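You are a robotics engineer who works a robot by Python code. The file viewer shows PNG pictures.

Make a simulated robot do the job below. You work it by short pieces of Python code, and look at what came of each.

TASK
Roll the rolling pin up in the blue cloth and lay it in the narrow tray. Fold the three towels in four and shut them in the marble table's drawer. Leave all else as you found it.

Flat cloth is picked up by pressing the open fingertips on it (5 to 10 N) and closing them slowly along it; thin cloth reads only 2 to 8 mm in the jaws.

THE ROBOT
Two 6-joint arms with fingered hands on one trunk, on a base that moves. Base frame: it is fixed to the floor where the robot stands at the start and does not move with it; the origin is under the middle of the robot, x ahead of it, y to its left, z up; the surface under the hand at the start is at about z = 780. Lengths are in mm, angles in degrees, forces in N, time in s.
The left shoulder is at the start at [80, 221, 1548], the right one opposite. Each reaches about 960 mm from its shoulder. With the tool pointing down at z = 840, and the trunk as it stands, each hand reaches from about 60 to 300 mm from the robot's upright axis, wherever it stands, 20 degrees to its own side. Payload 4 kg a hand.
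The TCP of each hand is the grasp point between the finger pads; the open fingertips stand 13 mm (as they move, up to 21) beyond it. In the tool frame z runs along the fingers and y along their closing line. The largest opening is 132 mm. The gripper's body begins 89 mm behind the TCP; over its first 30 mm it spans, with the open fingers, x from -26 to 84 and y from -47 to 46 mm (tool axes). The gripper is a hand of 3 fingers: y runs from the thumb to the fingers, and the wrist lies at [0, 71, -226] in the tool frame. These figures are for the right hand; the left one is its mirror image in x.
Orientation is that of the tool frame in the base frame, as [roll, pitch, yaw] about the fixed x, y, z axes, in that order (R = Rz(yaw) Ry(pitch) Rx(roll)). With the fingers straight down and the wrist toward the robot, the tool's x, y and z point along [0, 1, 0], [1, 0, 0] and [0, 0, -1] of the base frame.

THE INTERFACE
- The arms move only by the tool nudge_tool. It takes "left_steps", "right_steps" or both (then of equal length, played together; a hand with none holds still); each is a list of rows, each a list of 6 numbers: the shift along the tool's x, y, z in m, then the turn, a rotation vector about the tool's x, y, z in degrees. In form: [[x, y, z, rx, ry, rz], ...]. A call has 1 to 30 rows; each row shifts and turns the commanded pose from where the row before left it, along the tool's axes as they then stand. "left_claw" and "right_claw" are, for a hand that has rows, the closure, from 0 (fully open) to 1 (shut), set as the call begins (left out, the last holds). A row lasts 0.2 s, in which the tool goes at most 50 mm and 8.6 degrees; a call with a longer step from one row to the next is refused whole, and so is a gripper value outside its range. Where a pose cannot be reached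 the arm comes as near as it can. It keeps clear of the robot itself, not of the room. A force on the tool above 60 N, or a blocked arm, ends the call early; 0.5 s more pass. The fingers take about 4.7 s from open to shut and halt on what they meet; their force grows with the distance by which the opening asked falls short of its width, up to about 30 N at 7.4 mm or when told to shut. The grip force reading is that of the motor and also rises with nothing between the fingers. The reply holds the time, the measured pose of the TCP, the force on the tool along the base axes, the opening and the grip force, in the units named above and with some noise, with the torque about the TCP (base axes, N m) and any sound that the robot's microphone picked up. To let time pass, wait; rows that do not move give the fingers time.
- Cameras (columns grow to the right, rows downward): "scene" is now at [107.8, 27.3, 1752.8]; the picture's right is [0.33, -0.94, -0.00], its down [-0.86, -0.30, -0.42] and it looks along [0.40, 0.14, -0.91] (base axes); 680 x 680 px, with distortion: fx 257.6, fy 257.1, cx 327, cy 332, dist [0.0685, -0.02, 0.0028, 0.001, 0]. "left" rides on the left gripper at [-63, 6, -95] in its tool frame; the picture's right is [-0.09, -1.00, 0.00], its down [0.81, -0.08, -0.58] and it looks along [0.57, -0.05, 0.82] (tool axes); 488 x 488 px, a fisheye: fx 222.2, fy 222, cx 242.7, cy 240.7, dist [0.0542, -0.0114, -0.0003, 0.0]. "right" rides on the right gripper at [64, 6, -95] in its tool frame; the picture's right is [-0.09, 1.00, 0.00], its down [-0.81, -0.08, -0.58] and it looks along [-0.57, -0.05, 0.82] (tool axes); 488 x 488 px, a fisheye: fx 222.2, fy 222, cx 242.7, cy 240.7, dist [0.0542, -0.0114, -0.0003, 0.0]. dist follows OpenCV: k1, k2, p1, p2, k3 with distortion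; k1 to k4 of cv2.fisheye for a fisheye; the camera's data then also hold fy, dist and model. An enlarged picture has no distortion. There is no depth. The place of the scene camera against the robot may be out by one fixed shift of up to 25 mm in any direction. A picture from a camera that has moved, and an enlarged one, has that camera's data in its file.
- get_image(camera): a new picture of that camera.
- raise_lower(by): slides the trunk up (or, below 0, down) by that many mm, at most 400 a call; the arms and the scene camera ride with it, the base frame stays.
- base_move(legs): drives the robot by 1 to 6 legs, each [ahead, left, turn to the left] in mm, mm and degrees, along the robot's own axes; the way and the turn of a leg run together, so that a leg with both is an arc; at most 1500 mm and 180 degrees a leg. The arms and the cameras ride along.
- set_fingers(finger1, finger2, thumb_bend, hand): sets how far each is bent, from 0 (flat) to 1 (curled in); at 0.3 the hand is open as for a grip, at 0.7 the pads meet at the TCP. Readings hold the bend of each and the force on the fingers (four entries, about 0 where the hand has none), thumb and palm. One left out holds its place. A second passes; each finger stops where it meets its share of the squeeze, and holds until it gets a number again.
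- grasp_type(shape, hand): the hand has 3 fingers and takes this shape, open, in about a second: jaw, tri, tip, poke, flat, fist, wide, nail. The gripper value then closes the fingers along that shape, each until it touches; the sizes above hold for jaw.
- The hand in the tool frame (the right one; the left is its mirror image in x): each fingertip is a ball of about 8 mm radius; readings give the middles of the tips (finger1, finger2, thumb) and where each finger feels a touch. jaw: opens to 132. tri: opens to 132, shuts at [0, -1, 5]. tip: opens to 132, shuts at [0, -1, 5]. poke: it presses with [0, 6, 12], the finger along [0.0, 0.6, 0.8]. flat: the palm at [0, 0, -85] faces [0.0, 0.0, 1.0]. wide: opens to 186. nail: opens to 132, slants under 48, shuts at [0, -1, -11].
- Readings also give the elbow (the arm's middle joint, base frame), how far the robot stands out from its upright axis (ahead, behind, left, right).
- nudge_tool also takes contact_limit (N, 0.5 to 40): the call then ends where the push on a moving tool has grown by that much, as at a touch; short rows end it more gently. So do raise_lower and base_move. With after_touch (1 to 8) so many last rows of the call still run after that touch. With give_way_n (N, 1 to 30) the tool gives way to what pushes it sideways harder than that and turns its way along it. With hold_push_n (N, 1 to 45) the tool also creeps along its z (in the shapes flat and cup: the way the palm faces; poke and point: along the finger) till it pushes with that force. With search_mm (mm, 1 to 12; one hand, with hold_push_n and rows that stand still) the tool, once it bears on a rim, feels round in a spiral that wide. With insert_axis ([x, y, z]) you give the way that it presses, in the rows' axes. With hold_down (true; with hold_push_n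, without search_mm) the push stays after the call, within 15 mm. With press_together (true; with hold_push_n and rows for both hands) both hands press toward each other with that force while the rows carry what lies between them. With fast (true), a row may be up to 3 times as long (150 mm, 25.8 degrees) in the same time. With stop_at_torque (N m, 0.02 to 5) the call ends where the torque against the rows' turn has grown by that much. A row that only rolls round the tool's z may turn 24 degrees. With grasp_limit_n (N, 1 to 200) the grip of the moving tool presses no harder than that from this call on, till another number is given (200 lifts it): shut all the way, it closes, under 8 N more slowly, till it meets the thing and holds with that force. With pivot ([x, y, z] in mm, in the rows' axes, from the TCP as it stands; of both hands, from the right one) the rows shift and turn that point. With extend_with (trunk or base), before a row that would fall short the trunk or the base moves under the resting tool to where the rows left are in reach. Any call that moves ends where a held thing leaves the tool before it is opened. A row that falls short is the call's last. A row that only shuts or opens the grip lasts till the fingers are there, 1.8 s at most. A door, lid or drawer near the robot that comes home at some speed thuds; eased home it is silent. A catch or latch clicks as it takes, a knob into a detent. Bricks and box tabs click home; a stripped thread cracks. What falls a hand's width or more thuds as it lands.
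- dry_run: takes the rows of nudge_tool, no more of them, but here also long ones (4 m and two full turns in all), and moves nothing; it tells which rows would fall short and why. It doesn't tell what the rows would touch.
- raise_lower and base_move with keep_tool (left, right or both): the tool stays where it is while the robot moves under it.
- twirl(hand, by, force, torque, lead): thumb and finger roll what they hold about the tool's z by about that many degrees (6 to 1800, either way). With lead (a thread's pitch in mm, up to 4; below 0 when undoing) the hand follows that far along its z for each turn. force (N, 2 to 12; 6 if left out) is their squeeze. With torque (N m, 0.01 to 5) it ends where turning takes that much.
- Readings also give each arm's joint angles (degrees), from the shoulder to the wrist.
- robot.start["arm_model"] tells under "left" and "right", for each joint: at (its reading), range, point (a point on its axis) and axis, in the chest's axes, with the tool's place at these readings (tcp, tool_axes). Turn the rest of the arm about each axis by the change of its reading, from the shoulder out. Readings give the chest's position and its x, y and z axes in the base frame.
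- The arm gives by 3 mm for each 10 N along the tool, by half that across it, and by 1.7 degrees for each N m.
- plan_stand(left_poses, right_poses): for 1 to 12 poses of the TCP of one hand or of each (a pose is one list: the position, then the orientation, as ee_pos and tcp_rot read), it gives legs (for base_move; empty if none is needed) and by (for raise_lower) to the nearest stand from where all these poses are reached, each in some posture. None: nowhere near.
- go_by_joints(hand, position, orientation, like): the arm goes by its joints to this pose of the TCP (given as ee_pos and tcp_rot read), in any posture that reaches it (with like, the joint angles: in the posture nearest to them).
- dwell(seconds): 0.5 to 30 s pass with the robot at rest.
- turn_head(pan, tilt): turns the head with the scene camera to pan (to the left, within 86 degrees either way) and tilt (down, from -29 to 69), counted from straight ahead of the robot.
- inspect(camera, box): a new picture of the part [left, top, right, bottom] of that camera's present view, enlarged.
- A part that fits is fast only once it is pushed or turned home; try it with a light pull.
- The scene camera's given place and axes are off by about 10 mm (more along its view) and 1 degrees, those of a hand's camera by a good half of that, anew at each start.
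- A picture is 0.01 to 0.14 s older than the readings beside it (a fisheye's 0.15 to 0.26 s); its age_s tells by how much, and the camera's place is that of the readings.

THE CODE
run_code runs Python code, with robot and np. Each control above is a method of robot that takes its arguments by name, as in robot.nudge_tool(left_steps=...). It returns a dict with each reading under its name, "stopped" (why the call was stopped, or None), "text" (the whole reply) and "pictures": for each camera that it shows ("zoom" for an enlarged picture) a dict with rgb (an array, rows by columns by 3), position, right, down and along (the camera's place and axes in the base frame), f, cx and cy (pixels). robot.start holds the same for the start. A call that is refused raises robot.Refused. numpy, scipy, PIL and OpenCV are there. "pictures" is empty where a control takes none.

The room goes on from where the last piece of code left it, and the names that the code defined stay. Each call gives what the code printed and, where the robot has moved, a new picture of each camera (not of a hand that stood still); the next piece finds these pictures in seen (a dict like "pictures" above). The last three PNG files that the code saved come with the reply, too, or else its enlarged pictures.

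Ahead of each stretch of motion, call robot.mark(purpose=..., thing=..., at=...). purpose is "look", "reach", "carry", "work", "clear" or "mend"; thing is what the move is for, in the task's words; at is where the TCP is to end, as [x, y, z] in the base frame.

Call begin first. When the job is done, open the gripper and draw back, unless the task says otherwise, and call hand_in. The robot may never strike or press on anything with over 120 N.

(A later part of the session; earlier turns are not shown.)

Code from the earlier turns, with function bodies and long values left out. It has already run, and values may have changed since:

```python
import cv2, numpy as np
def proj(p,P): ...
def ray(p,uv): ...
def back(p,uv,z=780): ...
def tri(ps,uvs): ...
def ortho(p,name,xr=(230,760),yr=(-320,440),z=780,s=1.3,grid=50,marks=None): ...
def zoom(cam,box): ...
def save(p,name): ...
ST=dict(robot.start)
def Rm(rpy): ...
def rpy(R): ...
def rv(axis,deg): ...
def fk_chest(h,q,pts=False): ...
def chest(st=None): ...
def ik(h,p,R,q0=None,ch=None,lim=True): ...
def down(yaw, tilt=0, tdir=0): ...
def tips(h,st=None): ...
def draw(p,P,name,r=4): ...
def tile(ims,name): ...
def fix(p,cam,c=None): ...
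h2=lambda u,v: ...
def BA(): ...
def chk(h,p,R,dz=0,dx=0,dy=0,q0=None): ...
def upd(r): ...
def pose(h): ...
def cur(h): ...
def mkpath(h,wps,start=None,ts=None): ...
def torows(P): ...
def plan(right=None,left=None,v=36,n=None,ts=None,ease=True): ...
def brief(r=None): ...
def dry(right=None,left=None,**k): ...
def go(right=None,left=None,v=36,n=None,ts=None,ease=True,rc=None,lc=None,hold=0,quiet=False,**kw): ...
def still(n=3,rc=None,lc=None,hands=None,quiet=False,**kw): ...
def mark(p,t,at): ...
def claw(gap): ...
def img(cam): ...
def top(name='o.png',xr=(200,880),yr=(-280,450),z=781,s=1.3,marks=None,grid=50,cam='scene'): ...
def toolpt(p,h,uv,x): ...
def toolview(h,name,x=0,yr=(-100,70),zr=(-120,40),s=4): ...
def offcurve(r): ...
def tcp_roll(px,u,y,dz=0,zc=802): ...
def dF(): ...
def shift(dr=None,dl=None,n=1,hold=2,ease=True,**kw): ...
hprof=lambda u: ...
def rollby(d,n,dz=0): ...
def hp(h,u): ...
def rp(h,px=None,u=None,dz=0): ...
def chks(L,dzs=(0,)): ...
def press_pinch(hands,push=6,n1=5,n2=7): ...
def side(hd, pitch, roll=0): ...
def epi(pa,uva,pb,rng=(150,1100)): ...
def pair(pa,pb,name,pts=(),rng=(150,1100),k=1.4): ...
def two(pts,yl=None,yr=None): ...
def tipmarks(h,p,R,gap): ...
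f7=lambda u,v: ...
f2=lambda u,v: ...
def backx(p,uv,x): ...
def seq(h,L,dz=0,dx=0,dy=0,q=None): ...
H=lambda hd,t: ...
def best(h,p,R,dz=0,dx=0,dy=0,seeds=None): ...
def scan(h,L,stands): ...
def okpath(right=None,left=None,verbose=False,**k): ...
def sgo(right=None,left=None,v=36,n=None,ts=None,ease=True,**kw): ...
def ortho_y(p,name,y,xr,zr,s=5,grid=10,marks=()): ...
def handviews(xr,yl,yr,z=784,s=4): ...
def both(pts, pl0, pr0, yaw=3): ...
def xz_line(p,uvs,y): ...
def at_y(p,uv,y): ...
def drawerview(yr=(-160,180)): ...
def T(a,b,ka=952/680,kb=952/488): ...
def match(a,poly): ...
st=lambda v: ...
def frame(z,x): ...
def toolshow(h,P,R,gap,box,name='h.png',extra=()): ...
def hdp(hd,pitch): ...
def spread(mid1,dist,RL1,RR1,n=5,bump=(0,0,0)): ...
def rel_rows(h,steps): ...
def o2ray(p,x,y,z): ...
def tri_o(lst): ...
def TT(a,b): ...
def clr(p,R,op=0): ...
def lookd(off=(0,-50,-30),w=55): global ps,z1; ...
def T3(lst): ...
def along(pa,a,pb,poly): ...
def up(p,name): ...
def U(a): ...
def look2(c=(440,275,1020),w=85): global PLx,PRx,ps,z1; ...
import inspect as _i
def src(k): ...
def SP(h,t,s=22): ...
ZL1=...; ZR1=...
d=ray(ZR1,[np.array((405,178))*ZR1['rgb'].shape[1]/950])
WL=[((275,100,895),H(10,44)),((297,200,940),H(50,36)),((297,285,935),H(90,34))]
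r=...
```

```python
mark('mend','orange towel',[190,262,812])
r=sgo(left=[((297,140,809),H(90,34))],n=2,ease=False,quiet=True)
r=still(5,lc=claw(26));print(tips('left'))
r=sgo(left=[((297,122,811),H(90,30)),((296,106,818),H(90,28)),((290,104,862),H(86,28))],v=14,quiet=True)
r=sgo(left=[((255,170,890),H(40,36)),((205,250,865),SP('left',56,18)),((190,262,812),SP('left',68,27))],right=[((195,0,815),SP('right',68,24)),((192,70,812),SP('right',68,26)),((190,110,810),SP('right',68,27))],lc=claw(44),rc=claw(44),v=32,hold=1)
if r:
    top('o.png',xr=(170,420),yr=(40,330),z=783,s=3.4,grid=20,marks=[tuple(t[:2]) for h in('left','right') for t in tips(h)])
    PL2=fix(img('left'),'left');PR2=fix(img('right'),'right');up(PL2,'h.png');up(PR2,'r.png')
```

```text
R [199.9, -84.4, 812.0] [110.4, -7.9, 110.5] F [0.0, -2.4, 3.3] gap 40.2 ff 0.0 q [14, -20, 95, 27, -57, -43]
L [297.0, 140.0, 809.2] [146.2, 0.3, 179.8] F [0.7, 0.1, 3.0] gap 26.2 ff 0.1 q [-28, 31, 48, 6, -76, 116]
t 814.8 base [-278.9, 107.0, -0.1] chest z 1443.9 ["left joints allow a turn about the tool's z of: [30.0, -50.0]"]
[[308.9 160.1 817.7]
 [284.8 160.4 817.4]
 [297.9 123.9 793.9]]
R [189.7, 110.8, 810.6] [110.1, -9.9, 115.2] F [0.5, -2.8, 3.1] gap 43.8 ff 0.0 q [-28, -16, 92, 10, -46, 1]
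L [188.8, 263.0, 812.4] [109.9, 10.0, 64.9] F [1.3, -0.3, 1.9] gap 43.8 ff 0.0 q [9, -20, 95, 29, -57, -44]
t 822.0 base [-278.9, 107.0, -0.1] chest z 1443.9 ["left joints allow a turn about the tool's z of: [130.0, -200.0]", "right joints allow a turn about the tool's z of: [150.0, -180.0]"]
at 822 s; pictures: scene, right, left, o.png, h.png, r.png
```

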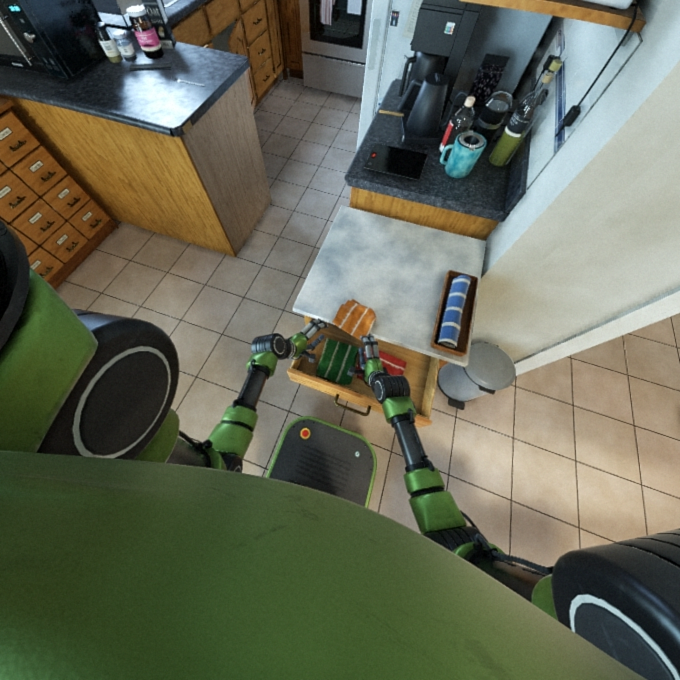

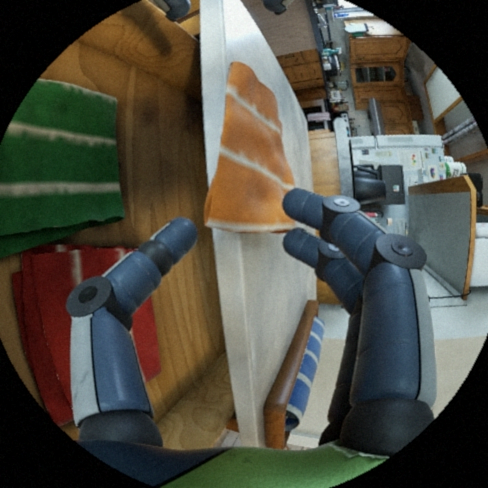

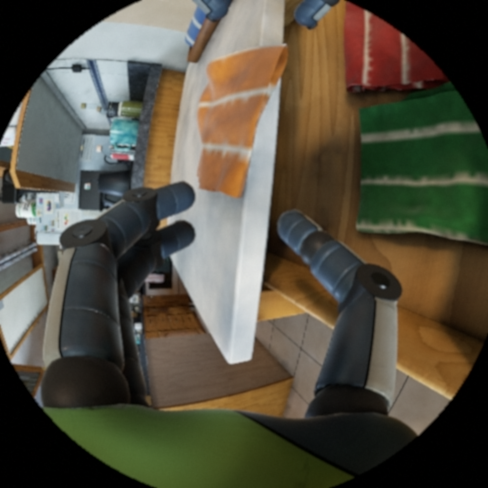

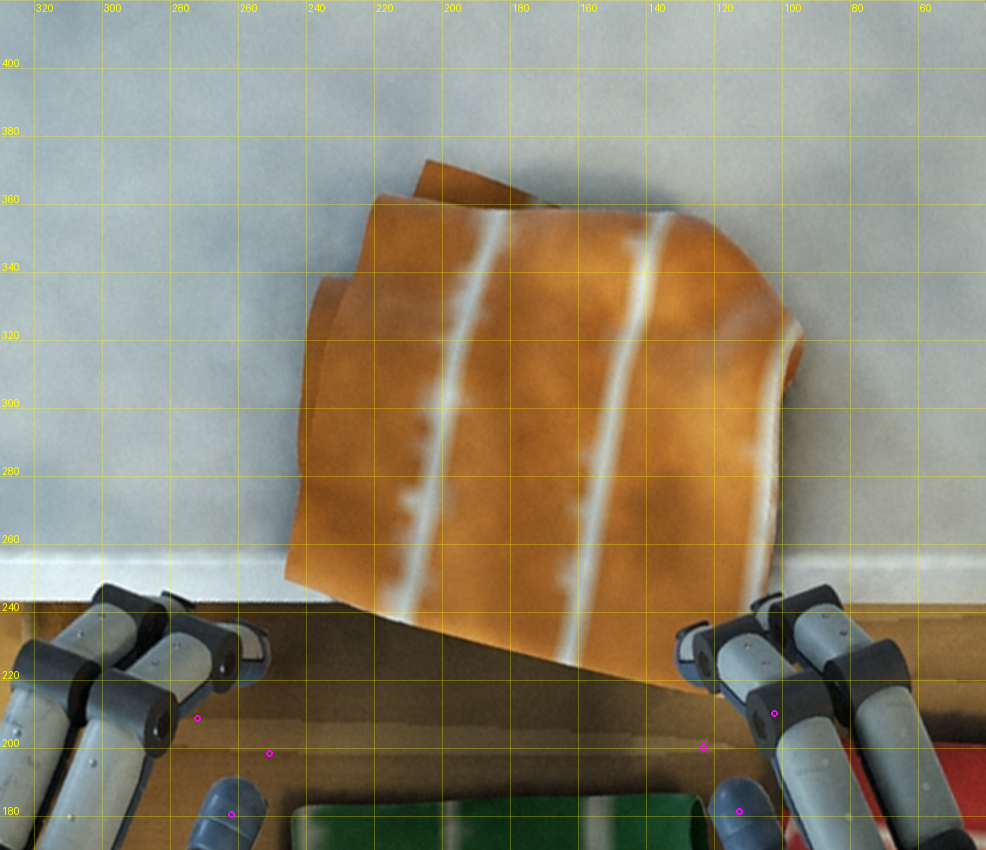

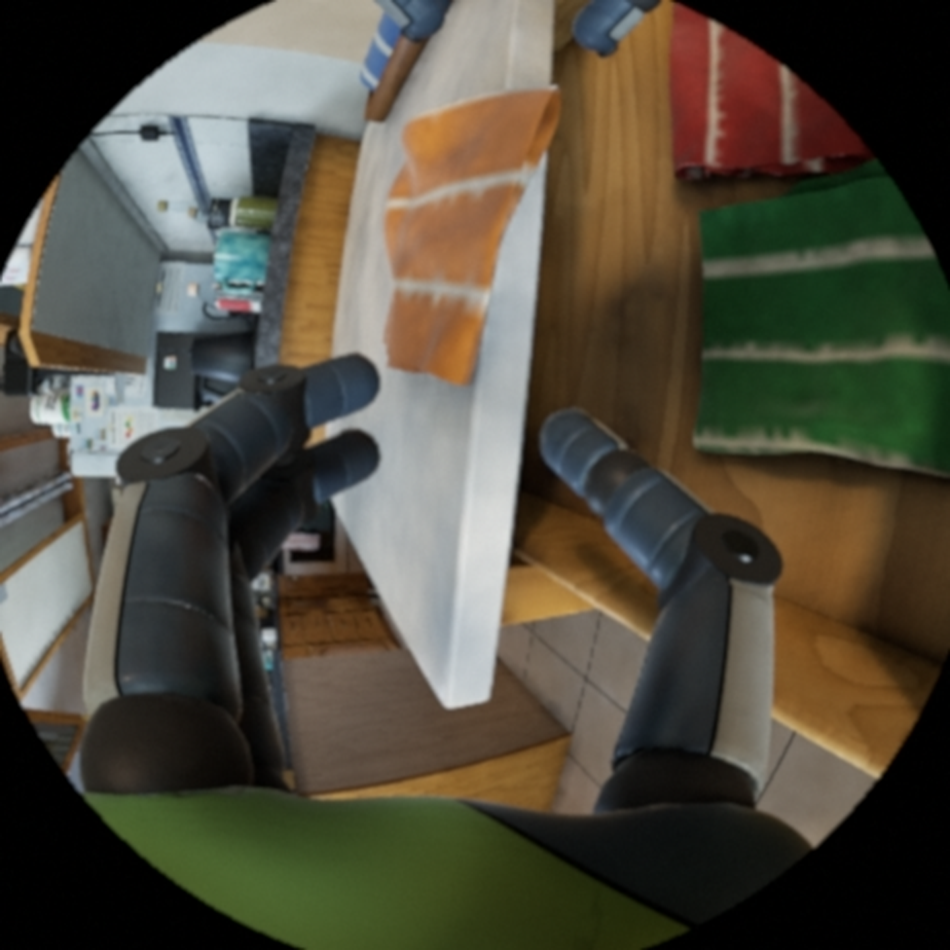

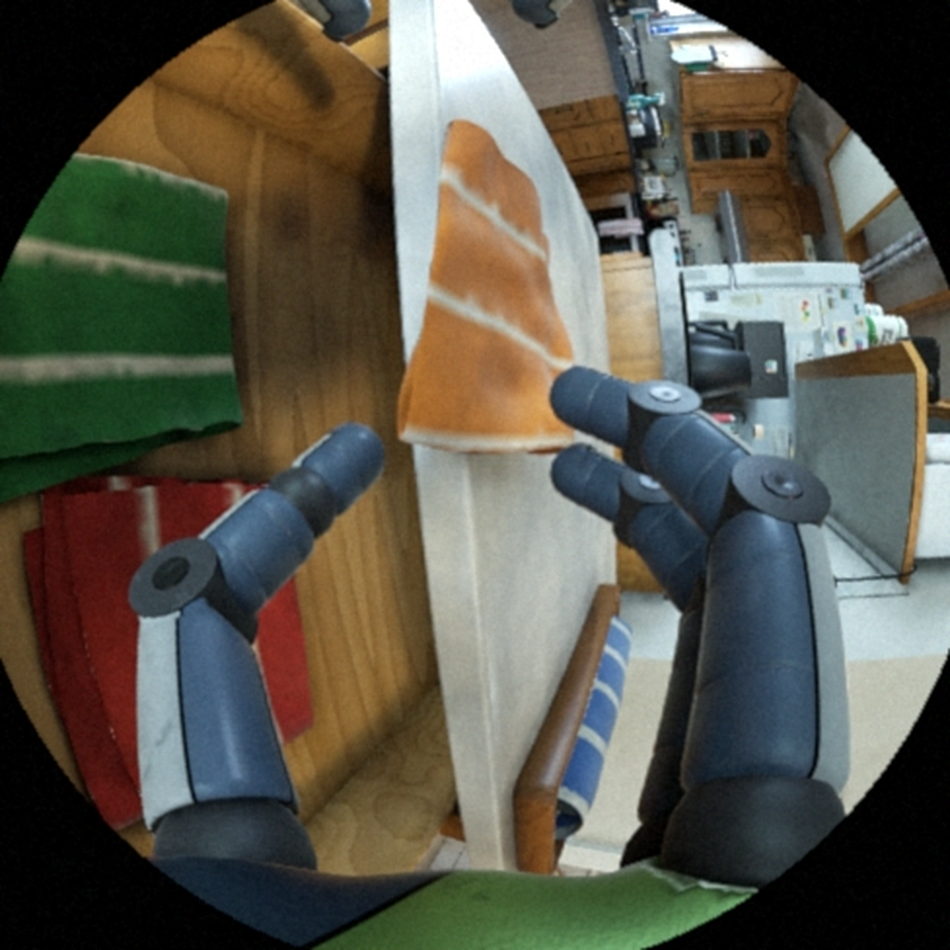

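```python
ZL2=fix(zoom('left',[170,30,350,210]),'left');up(ZL2,'h.png')
ZR2=fix(zoom('right',[150,55,340,245]),'right');up(ZR2,'r.png')
ZD=fix(zoom('right',[0,170,150,320]),'right');up(ZD,'z.png')
```

```text
at 822 s; pictures: h.png, r.png, z.png
```

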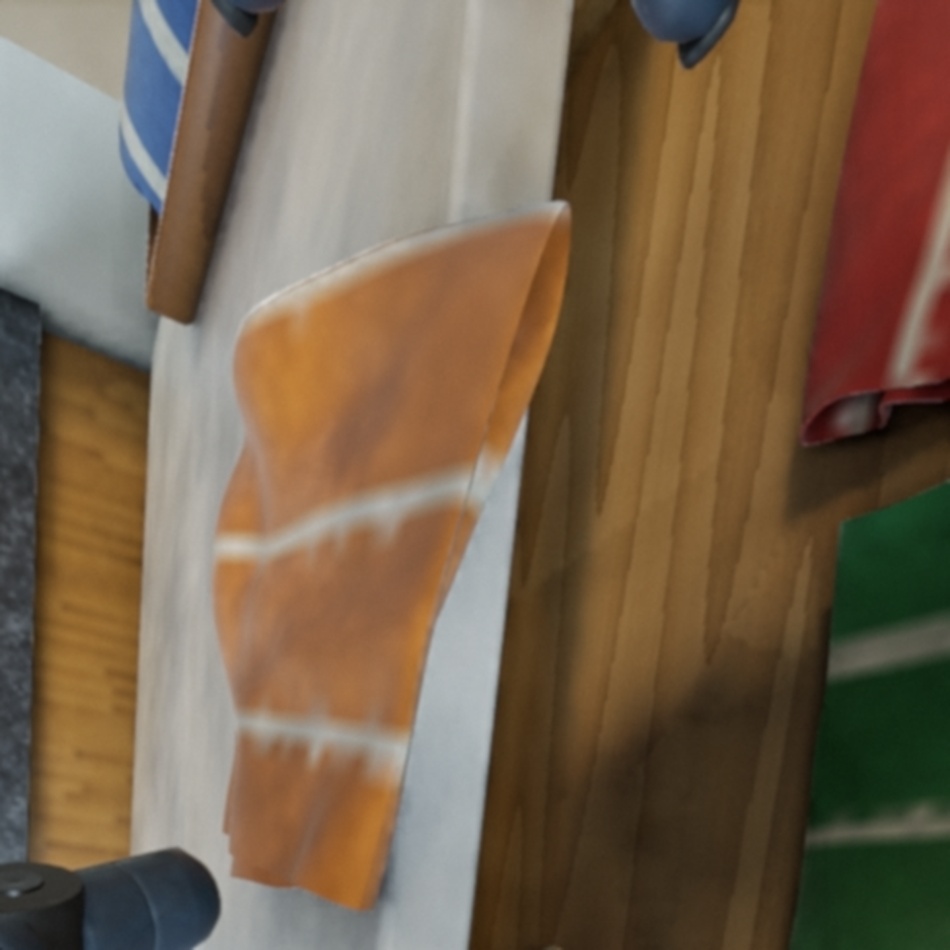

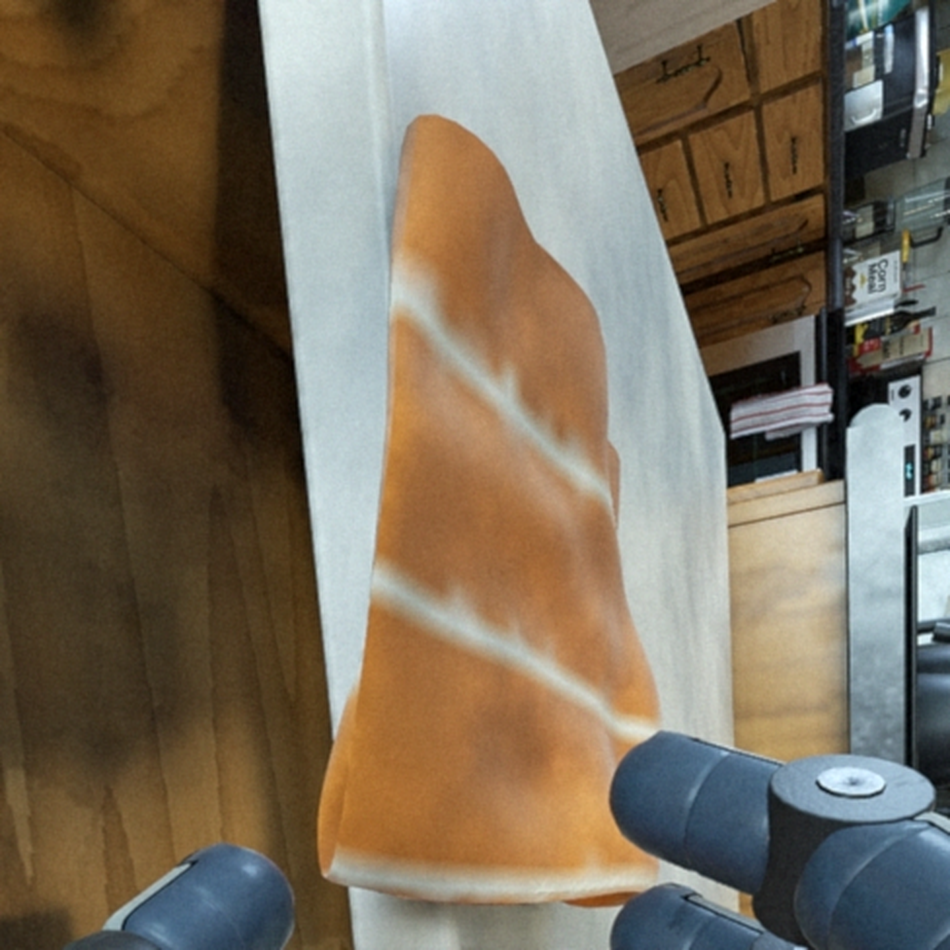

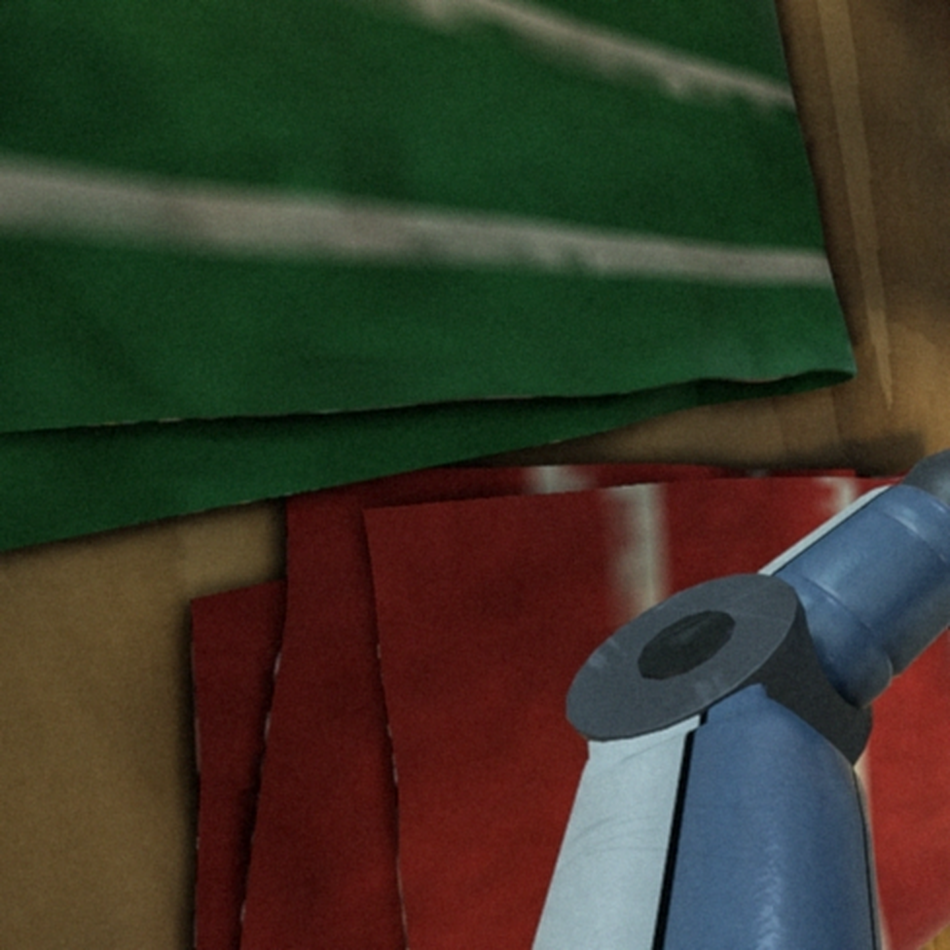

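```python
print('right corner',T3([(ZL2,(565,205)),(ZR2,(330,872))]))
print('stripe1',T3([(ZL2,(470,487)),(ZR2,(375,583))]))
print('stripe2',T3([(ZL2,(405,748)),(ZR2,(394,290))]))
print('left corner',T3([(ZL2,(370,908)),(ZR2,(420,115))]))
RG_=SP('right',68,27)
P=np.array([233,125,790.])
for g in (44,0):
    print([ (P+RG_@np.array(t)).round() for t in ([12,g/2+8,5],[-12,g/2+8,5],[0,-g/2-9,4])])
```

```text
right corner (array([219.5, 113.4, 771.9]), [1.6, 1.6])
stripe1 (array([224.5, 163.5, 784. ]), [2.0, 2.0])
stripe2 (array([232. , 212.7, 789.2]), [1.8, 1.8])
left corner (array([243.4, 246.5, 790.4]), [3.1, 3.1])
[array([243., 138., 818.]), array([253., 117., 814.]), array([225., 127., 760.])]
[array([235., 138., 798.]), array([245., 117., 794.]), array([233., 127., 780.])]
at 822 s; pictures: none, as the robot has not moved
```

```python
mark('mend','orange towel',[238,131,790])
R0=rv([0,0,1],-9)@SP('right',68,27)
r=sgo(right=[((200,118,787),R0),((238,131,784),R0)],v=14,hold=1);print(tips('right'))
up(zoom('right',[150,120,340,310]),'z.png')
if r and not r['stopped']:
    rows=rel_rows('right',[[0,0,0]]+[[0,0,1.0]]*7+[[0,0,0]]*3)
    r=upd(robot.nudge_tool(right_steps=rows,right_claw=1.0,grasp_limit_n=12));brief(r);print(ST['right_fingertips'])
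    r=sgo(right=[((226,133,799),SP('right',68,27))],n=6,hold=1)
    ZL3=fix(zoom('left',[160,50,370,260]),'left');up(ZL3,'h.png')
    ZR3=fix(zoom('right',[150,50,360,260]),'right');up(ZR3,'r.png')
```

```text
R [238.2, 131.1, 784.4] [109.8, -9.9, 106.3] F [-0.3, -2.9, 3.1] gap 43.8 ff 0.0 q [-33, -7, 79, 0, -40, 20]
L [189.0, 263.0, 812.2] [110.0, 10.0, 65.1] F [1.2, -0.5, 2.0] gap 43.8 ff 0.1 q [9, -20, 95, 29, -57, -44]
t 824.3 base [-278.9, 107.0, -0.1] chest z 1443.9 ["right joints allow a turn about the tool's z of: [130.0, -190.0]"]
[[250.2 141.6 811.5]
 [257.  119.5 808.5]
 [230.2 134.3 754.2]]
R [237.9, 131.0, 791.1] [109.8, -9.9, 106.3] F [0.1, -2.4, 3.3] gap 0.0 ff 11.9 q [-33, -7, 80, 0, -42, 20]
L [188.9, 263.0, 812.3] [110.0, 10.0, 65.1] F [1.2, -0.4, 2.0] gap 43.8 ff 0.1 q [9, -20, 95, 29, -57, -44]
t 828.6 base [-278.9, 107.0, -0.1] chest z 1443.9 ["right joints allow a turn about the tool's z of: [130.0, -190.0]"]
[[11.8, 8.4, 7.9], [-11.6, 9.3, 5.8], [0.0, -7.9, 5.1]]
R [226.4, 133.2, 798.6] [109.7, -10.0, 115.4] F [0.8, -2.2, 3.0] gap 0.0 ff 11.9 q [-29, -9, 84, 10, -44, 1]
L [188.9, 262.9, 812.3] [110.0, 10.0, 65.1] F [1.2, -0.3, 1.9] gap 43.8 ff 0.1 q [9, -20, 95, 29, -57, -44]
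t 830.3 base [-278.9, 107.0, -0.1] chest z 1443.9 ["right joints allow a turn about the tool's z of: [150.0, -170.0]"]
at 830 s; pictures: scene, right, z.png, h.png, r.png
```

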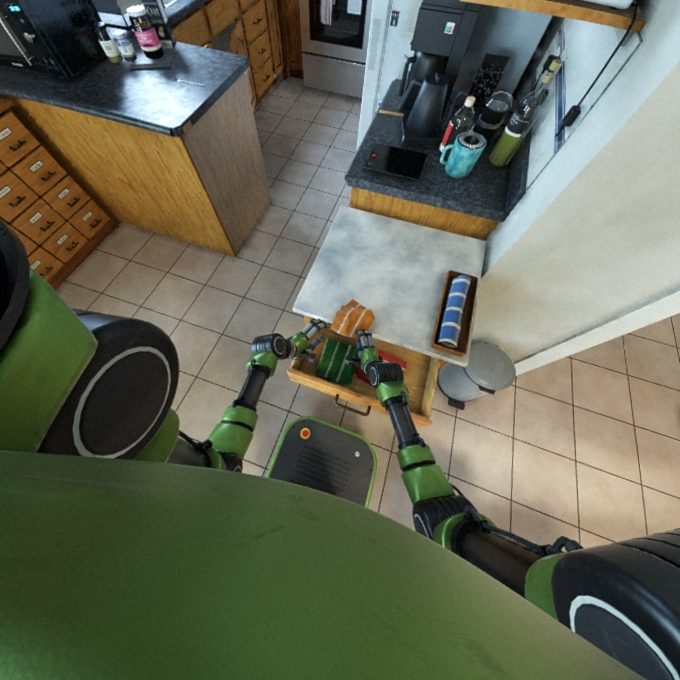

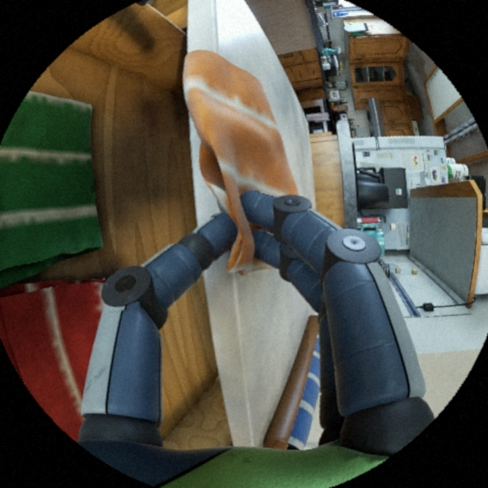

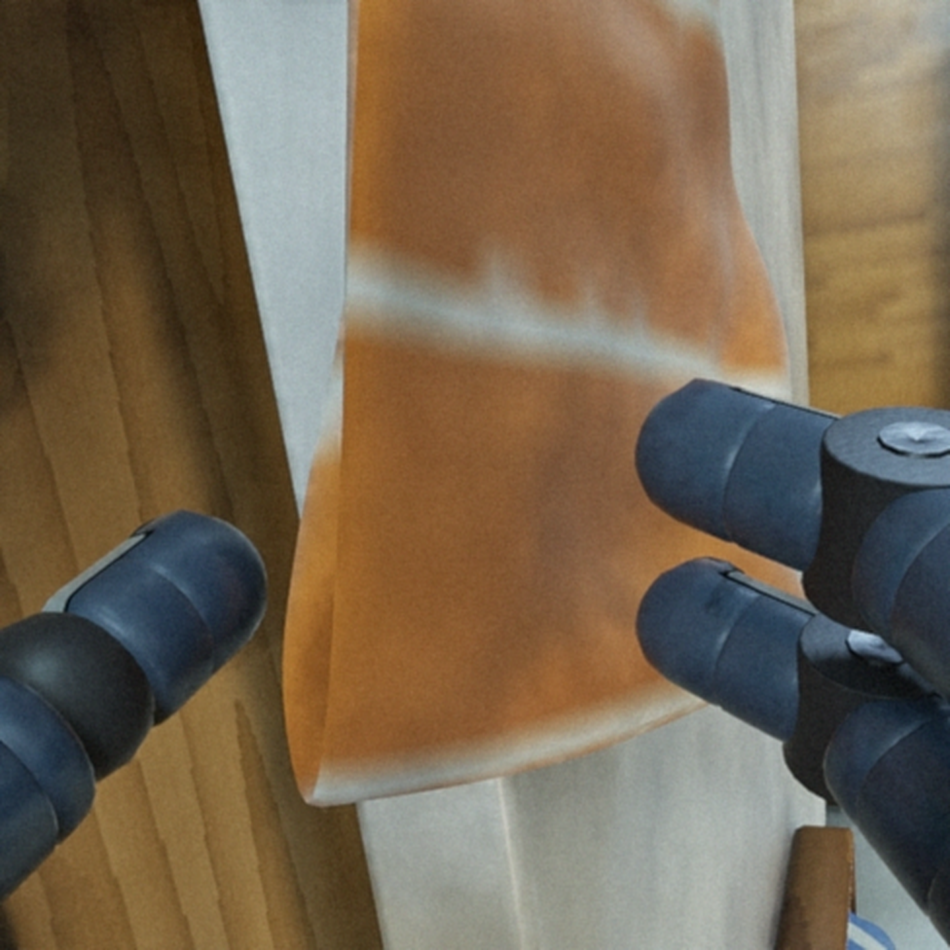

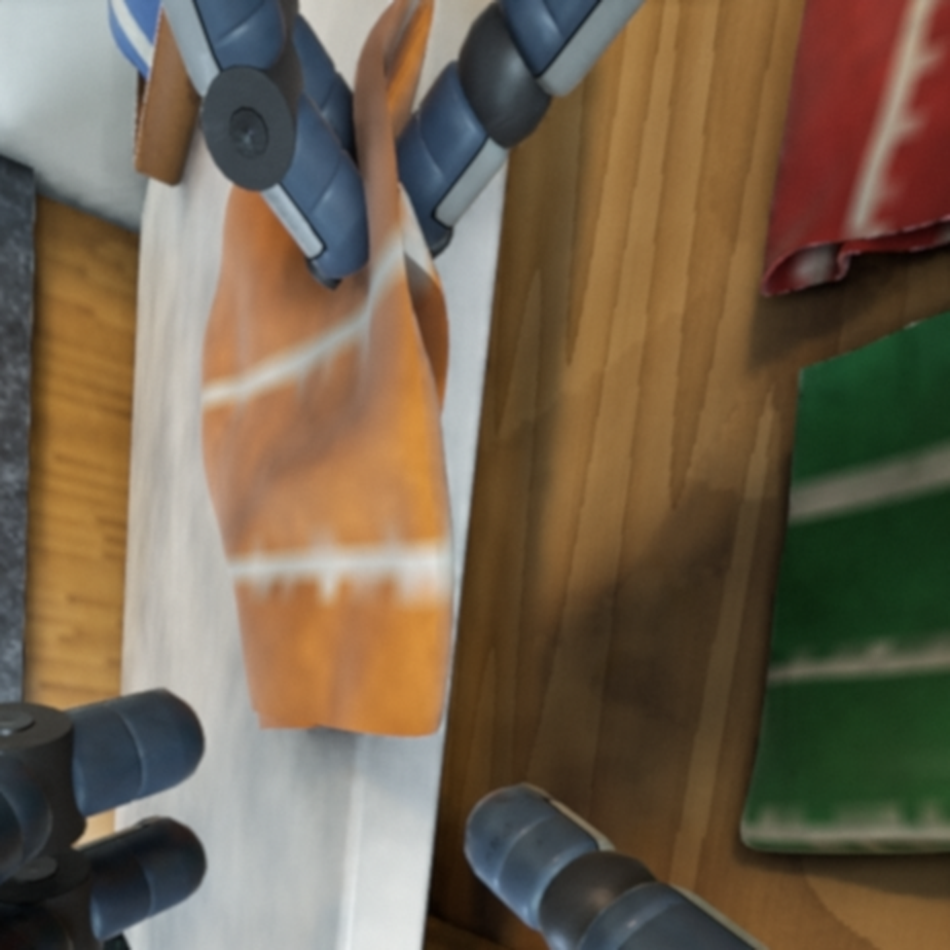

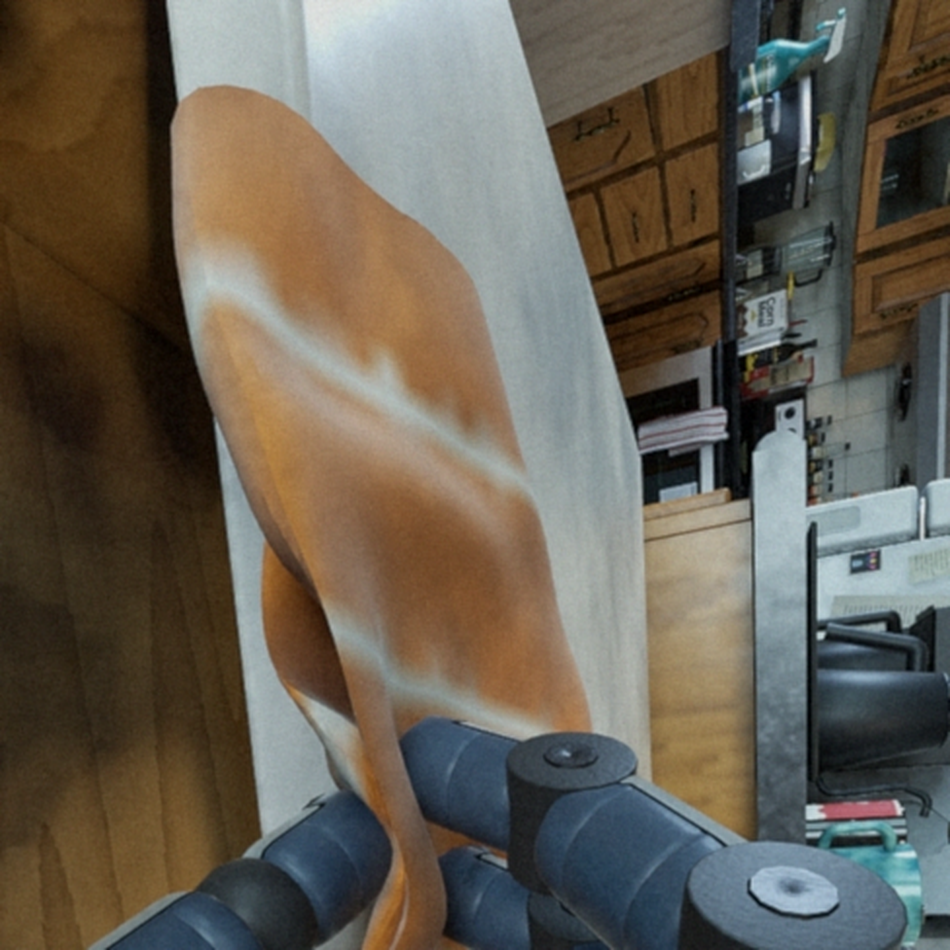

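```python
print('top left corner',T3([(ZL3,(440,730)),(ZR3,(185,100))]))
print('top stripe2',T3([(ZL3,(448,565)),(ZR3,(200,320))]))
print('top stripe1',T3([(ZL3,(402,245)),(ZR3,(338,635))]))
print('low stripe1',T3([(ZL3,(425,270)),(ZR3,(310,720))]))
print('low edge',T3([(ZL3,(445,370)),(ZR3,(263,580))]))
top('o.png',xr=(180,400),yr=(70,290),z=787,s=4.4,grid=20)
up(zoom('left',[215,130,295,210]),'h.png')
```

```text
top left corner (array([223.5, 242. , 776.1]), [2.6, 2.6])
top stripe2 (array([217.1, 208.9, 780.7]), [1.2, 1.2])
top stripe1 (array([208.1, 162.1, 802.1]), [1.5, 1.5])
low stripe1 (array([221.7, 154. , 789.5]), [0.6, 0.6])
low edge (array([216.9, 173.4, 786.3]), [1.4, 1.4])
at 830 s; pictures: o.png, h.png
```

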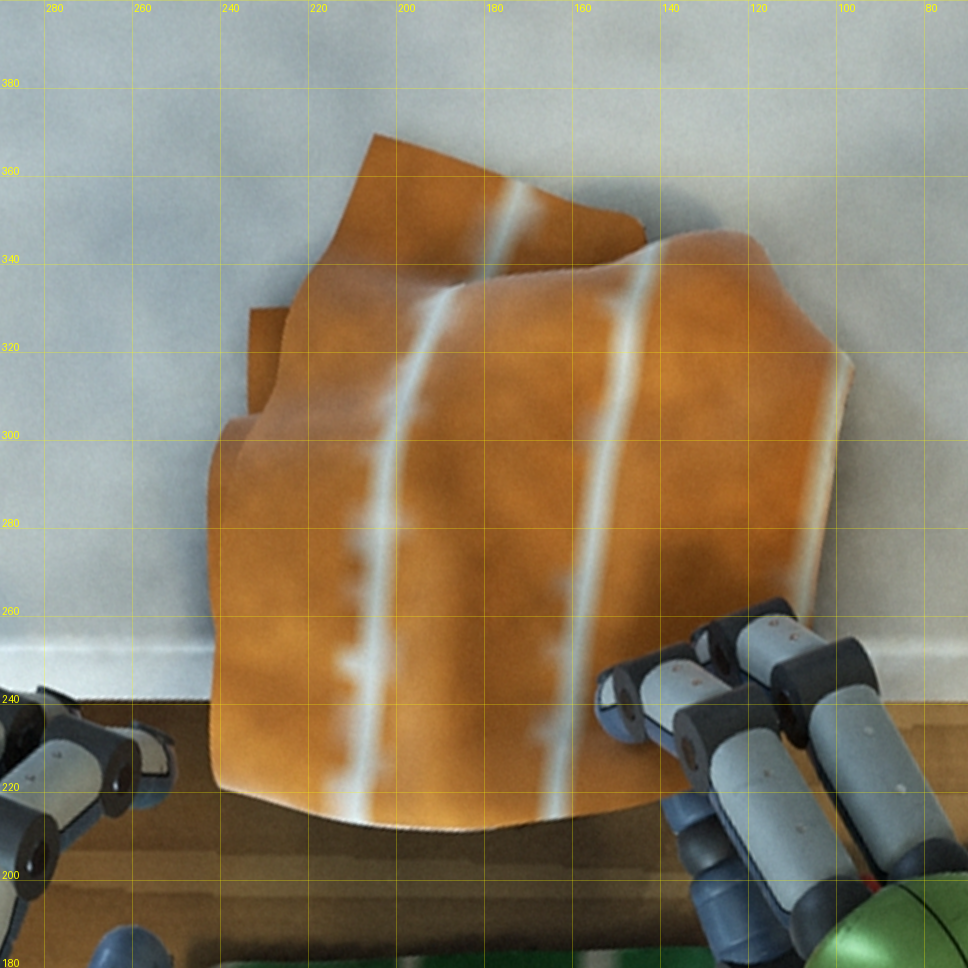

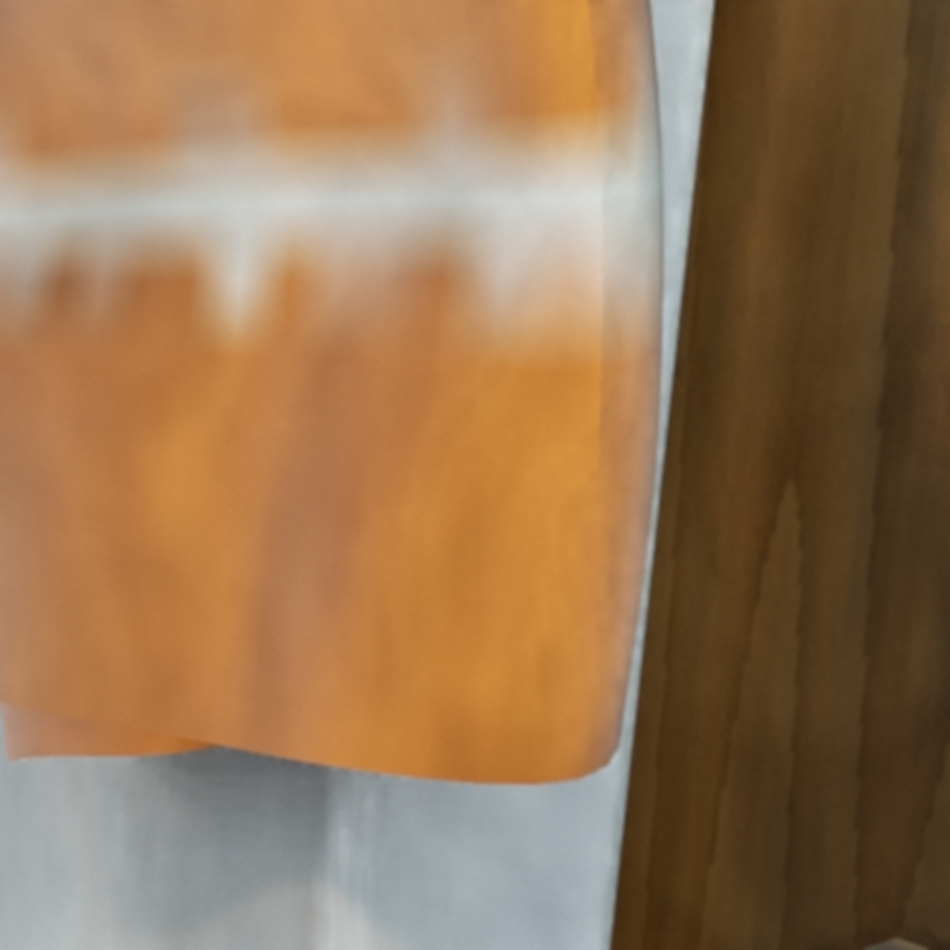

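```python
mark('mend','orange towel',[192,252,784])
r=sgo(right=[((221,133,830),SP('right',66,27))],left=[((190,256,784),SP('left',74,27))],n=6,hold=2)
ZL4=fix(zoom('left',[170,60,370,260]),'left');up(ZL4,'h.png')
ZR4=fix(zoom('right',[110,40,340,270]),'right');up(ZR4,'r.png')
```

```text
R [221.1, 133.6, 830.6] [111.2, -10.1, 115.1] F [0.3, -1.8, 2.6] gap 0.0 ff 12.4 q [-29, -11, 92, 9, -51, 3]
L [189.8, 255.6, 784.3] [104.4, 7.2, 63.6] F [1.4, 0.1, 2.2] gap 43.8 ff 0.1 q [8, -19, 86, 36, -45, -53]
t 832.0 base [-278.9, 107.0, -0.1] chest z 1443.9 ["left joints allow a turn about the tool's z of: [40.0, -190.0]", "right joints allow a turn about the tool's z of: [150.0, -180.0]"]
at 832 s; pictures: scene, right, left, h.png, r.png
```

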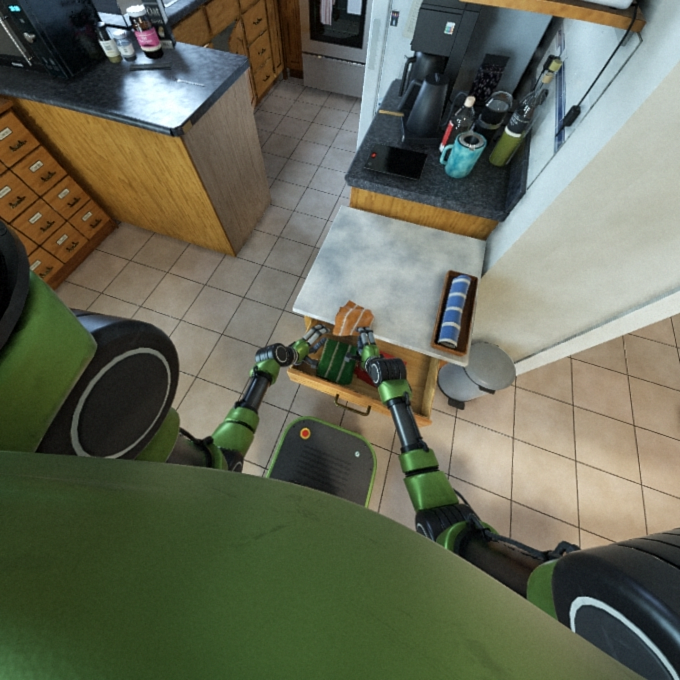

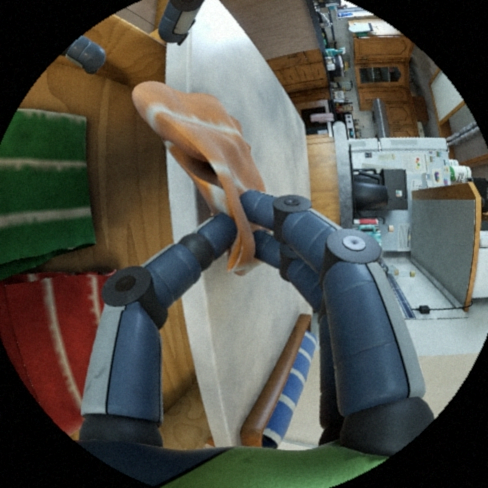

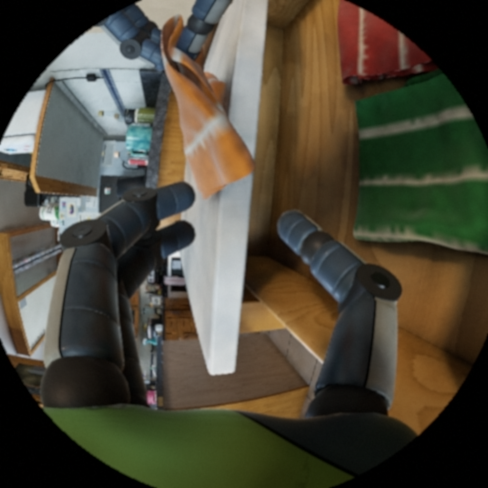

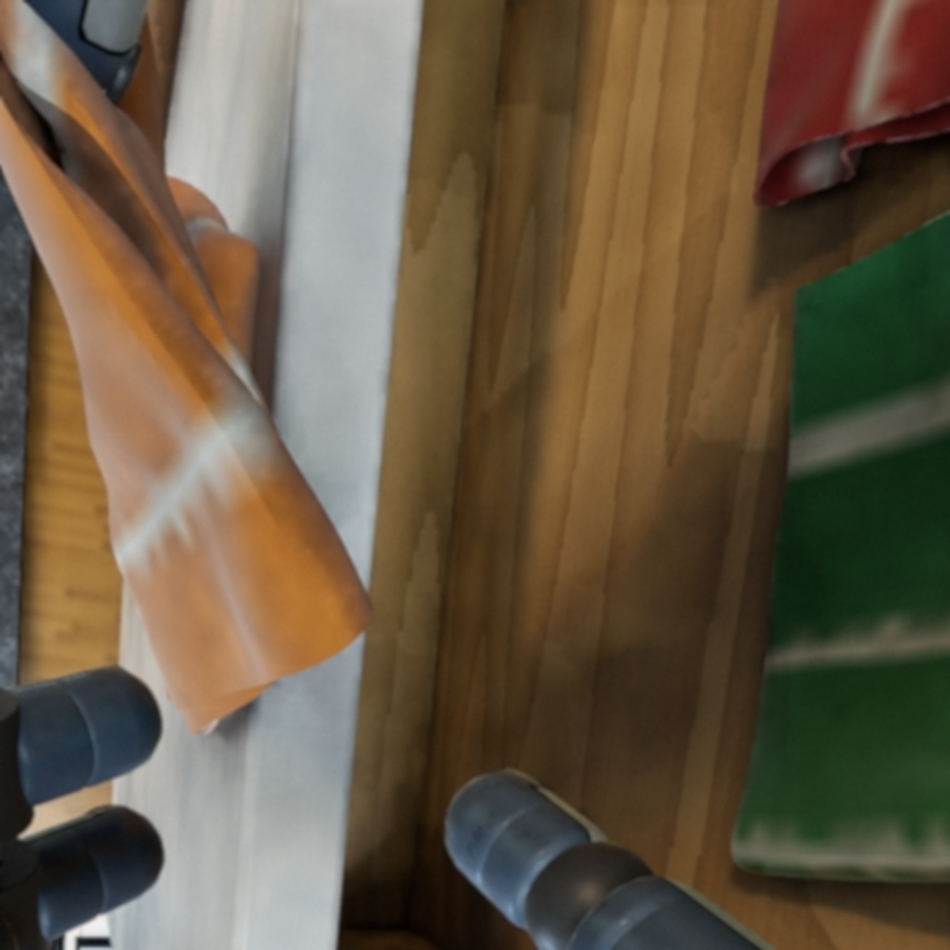

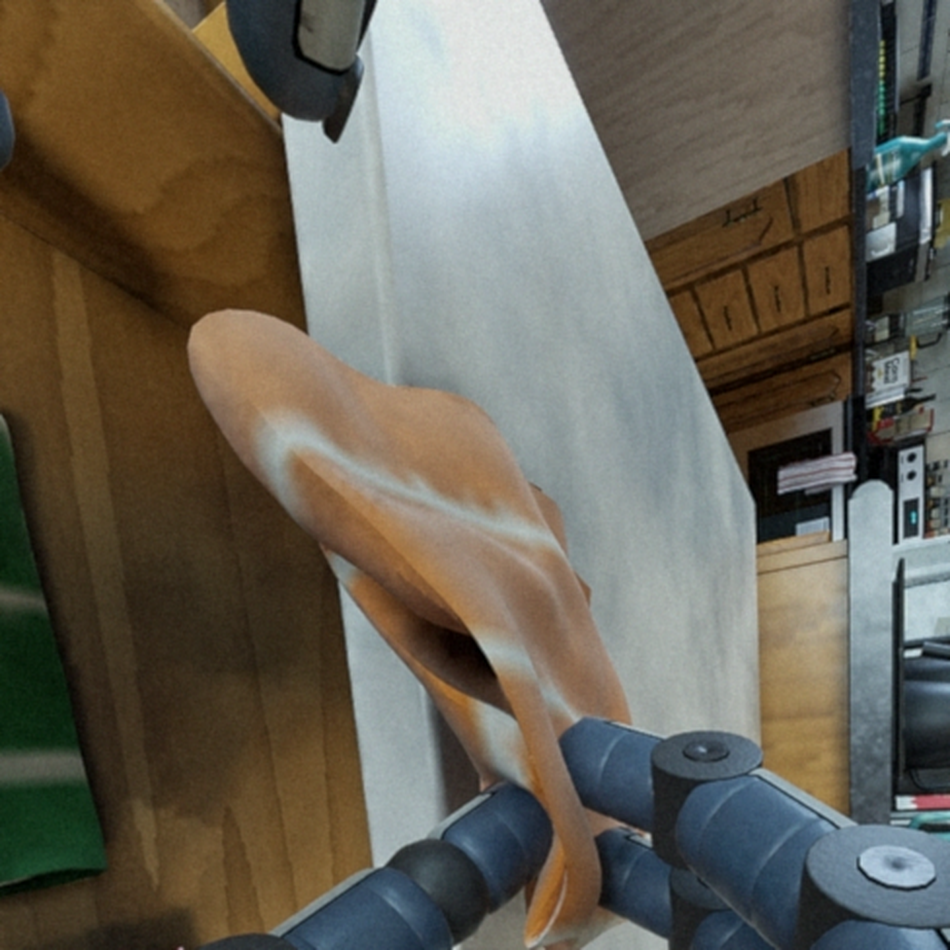

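```python
print('top left corner',T3([(ZL4,(368,618)),(ZR4,(195,335))]))
print('top stripe2',T3([(ZL4,(255,425)),(ZR4,(278,480))]))
print('low stripe2',T3([(ZL4,(238,365)),(ZR4,(342,572))]))
print('low stripe1',T3([(ZL4,(35,60)),(ZR4,(495,745))]))
RL_=SP('left',68,27)
P=np.array([238,214,780.])
for g in (50,0):
    print([ (P+RL_@np.array(t)).round() for t in ([12,g/2+8,5],[-12,g/2+8,5],[0,-g/2-9,4])])
top('o.png',xr=(180,400),yr=(70,290),z=787,s=4.4,grid=20)
```

```text
top left corner (array([204.9, 224. , 773.6]), [3.4, 3.4])
top stripe2 (array([204.4, 196.5, 792.9]), [0.6, 0.6])
low stripe2 (array([214.6, 183.9, 794.5]), [0.8, 0.8])
low stripe1 (array([213.8, 150.2, 825.9]), [0.4, 0.4])
[array([260., 222., 807.]), array([249., 201., 811.]), array([229., 212., 747.])]
[array([250., 222., 784.]), array([240., 201., 788.]), array([238., 212., 770.])]
at 832 s; pictures: o.png
```

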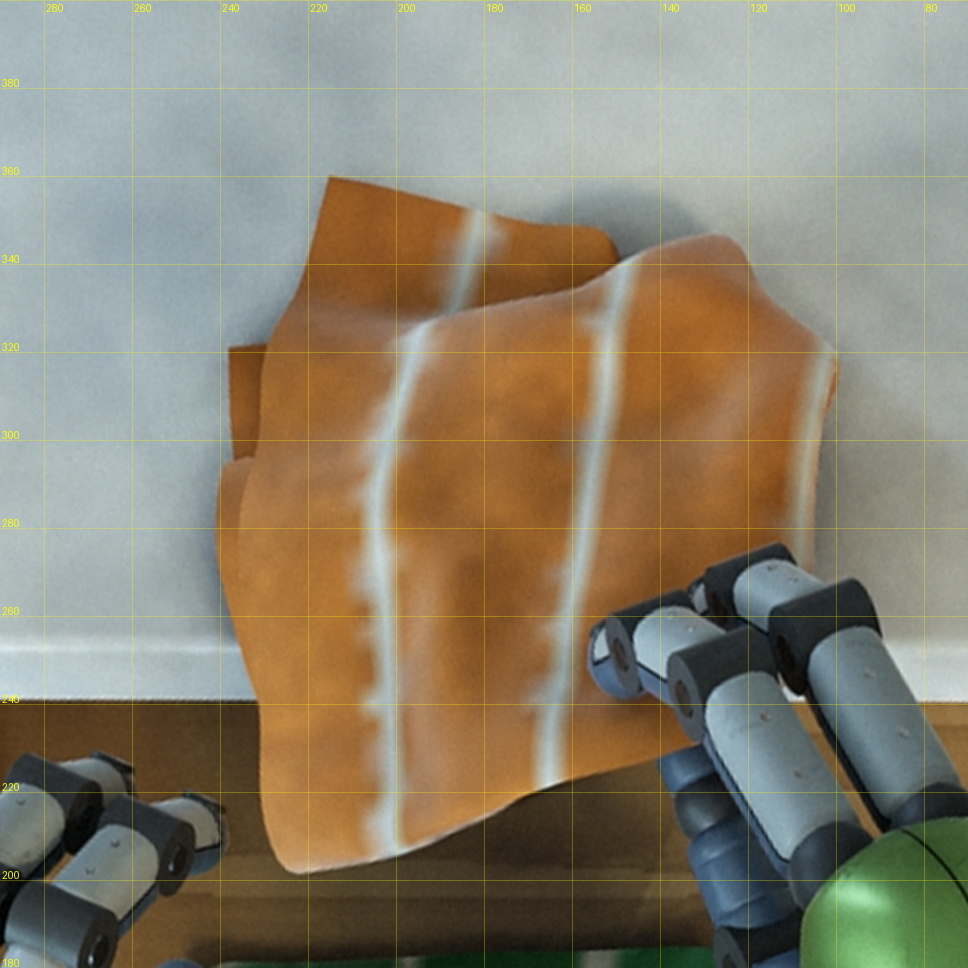

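```python
mark('mend','orange towel',[237,200,794])
RL_=SP('left',68,31)
r=sgo(left=[((196,226,785),SP('left',70,30)),((237,200,785),RL_)],lc=claw(66),n=9,hold=1,contact_limit=6)
if r and not r['stopped']:
    print(tips('left'))
    up(zoom('right',[110,40,340,270]),'z.png')
    rows=rel_rows('left',[[0,0,0]]*3+[[0,0,1.1]]*9+[[0,0,0]]*3)
    r=upd(robot.nudge_tool(left_steps=rows,left_claw=1.0,grasp_limit_n=12));brief(r);print(ST['left_fingertips'])
    ZL5=fix(zoom('left',[140,70,350,280]),'left');up(ZL5,'h.png')
    ZR5=fix(zoom('right',[110,40,340,270]),'right');up(ZR5,'r.png')
```

```text
R [221.3, 133.5, 830.5] [111.2, -10.1, 115.2] F [0.3, -2.0, 2.7] gap 0.0 ff 12.3 q [-29, -11, 92, 9, -51, 3]
L [237.4, 200.6, 784.8] [108.8, 10.9, 61.3] F [1.0, 0.1, 2.4] gap 65.1 ff 0.0 q [-3, -11, 82, 29, -50, -38]
t 836.0 base [-278.9, 107.0, -0.1] chest z 1443.9 ["left joints allow a turn about the tool's z of: [140.0, -180.0]"]
[[251.  186.9 824.6]
 [262.  208.8 819.4]
 [225.4 197.5 744.6]]
R [221.1, 133.5, 830.6] [111.2, -10.1, 115.2] F [0.3, -1.8, 2.7] gap 0.0 ff 12.6 q [-29, -11, 92, 9, -51, 3]
L [237.6, 199.7, 794.6] [108.8, 11.0, 60.9] F [0.8, -0.4, 2.3] gap 0.0 ff 11.5 q [-3, -11, 84, 29, -52, -37]
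t 841.7 base [-278.9, 107.0, -0.1] chest z 1443.9 ["left joints allow a turn about the tool's z of: [140.0, -180.0]"]
[[-11.5, 12.1, 6.3], [12.0, 13.3, 7.0], [0.5, -5.6, 4.6]]
at 843 s; pictures: scene, left, z.png, h.png, r.png
```

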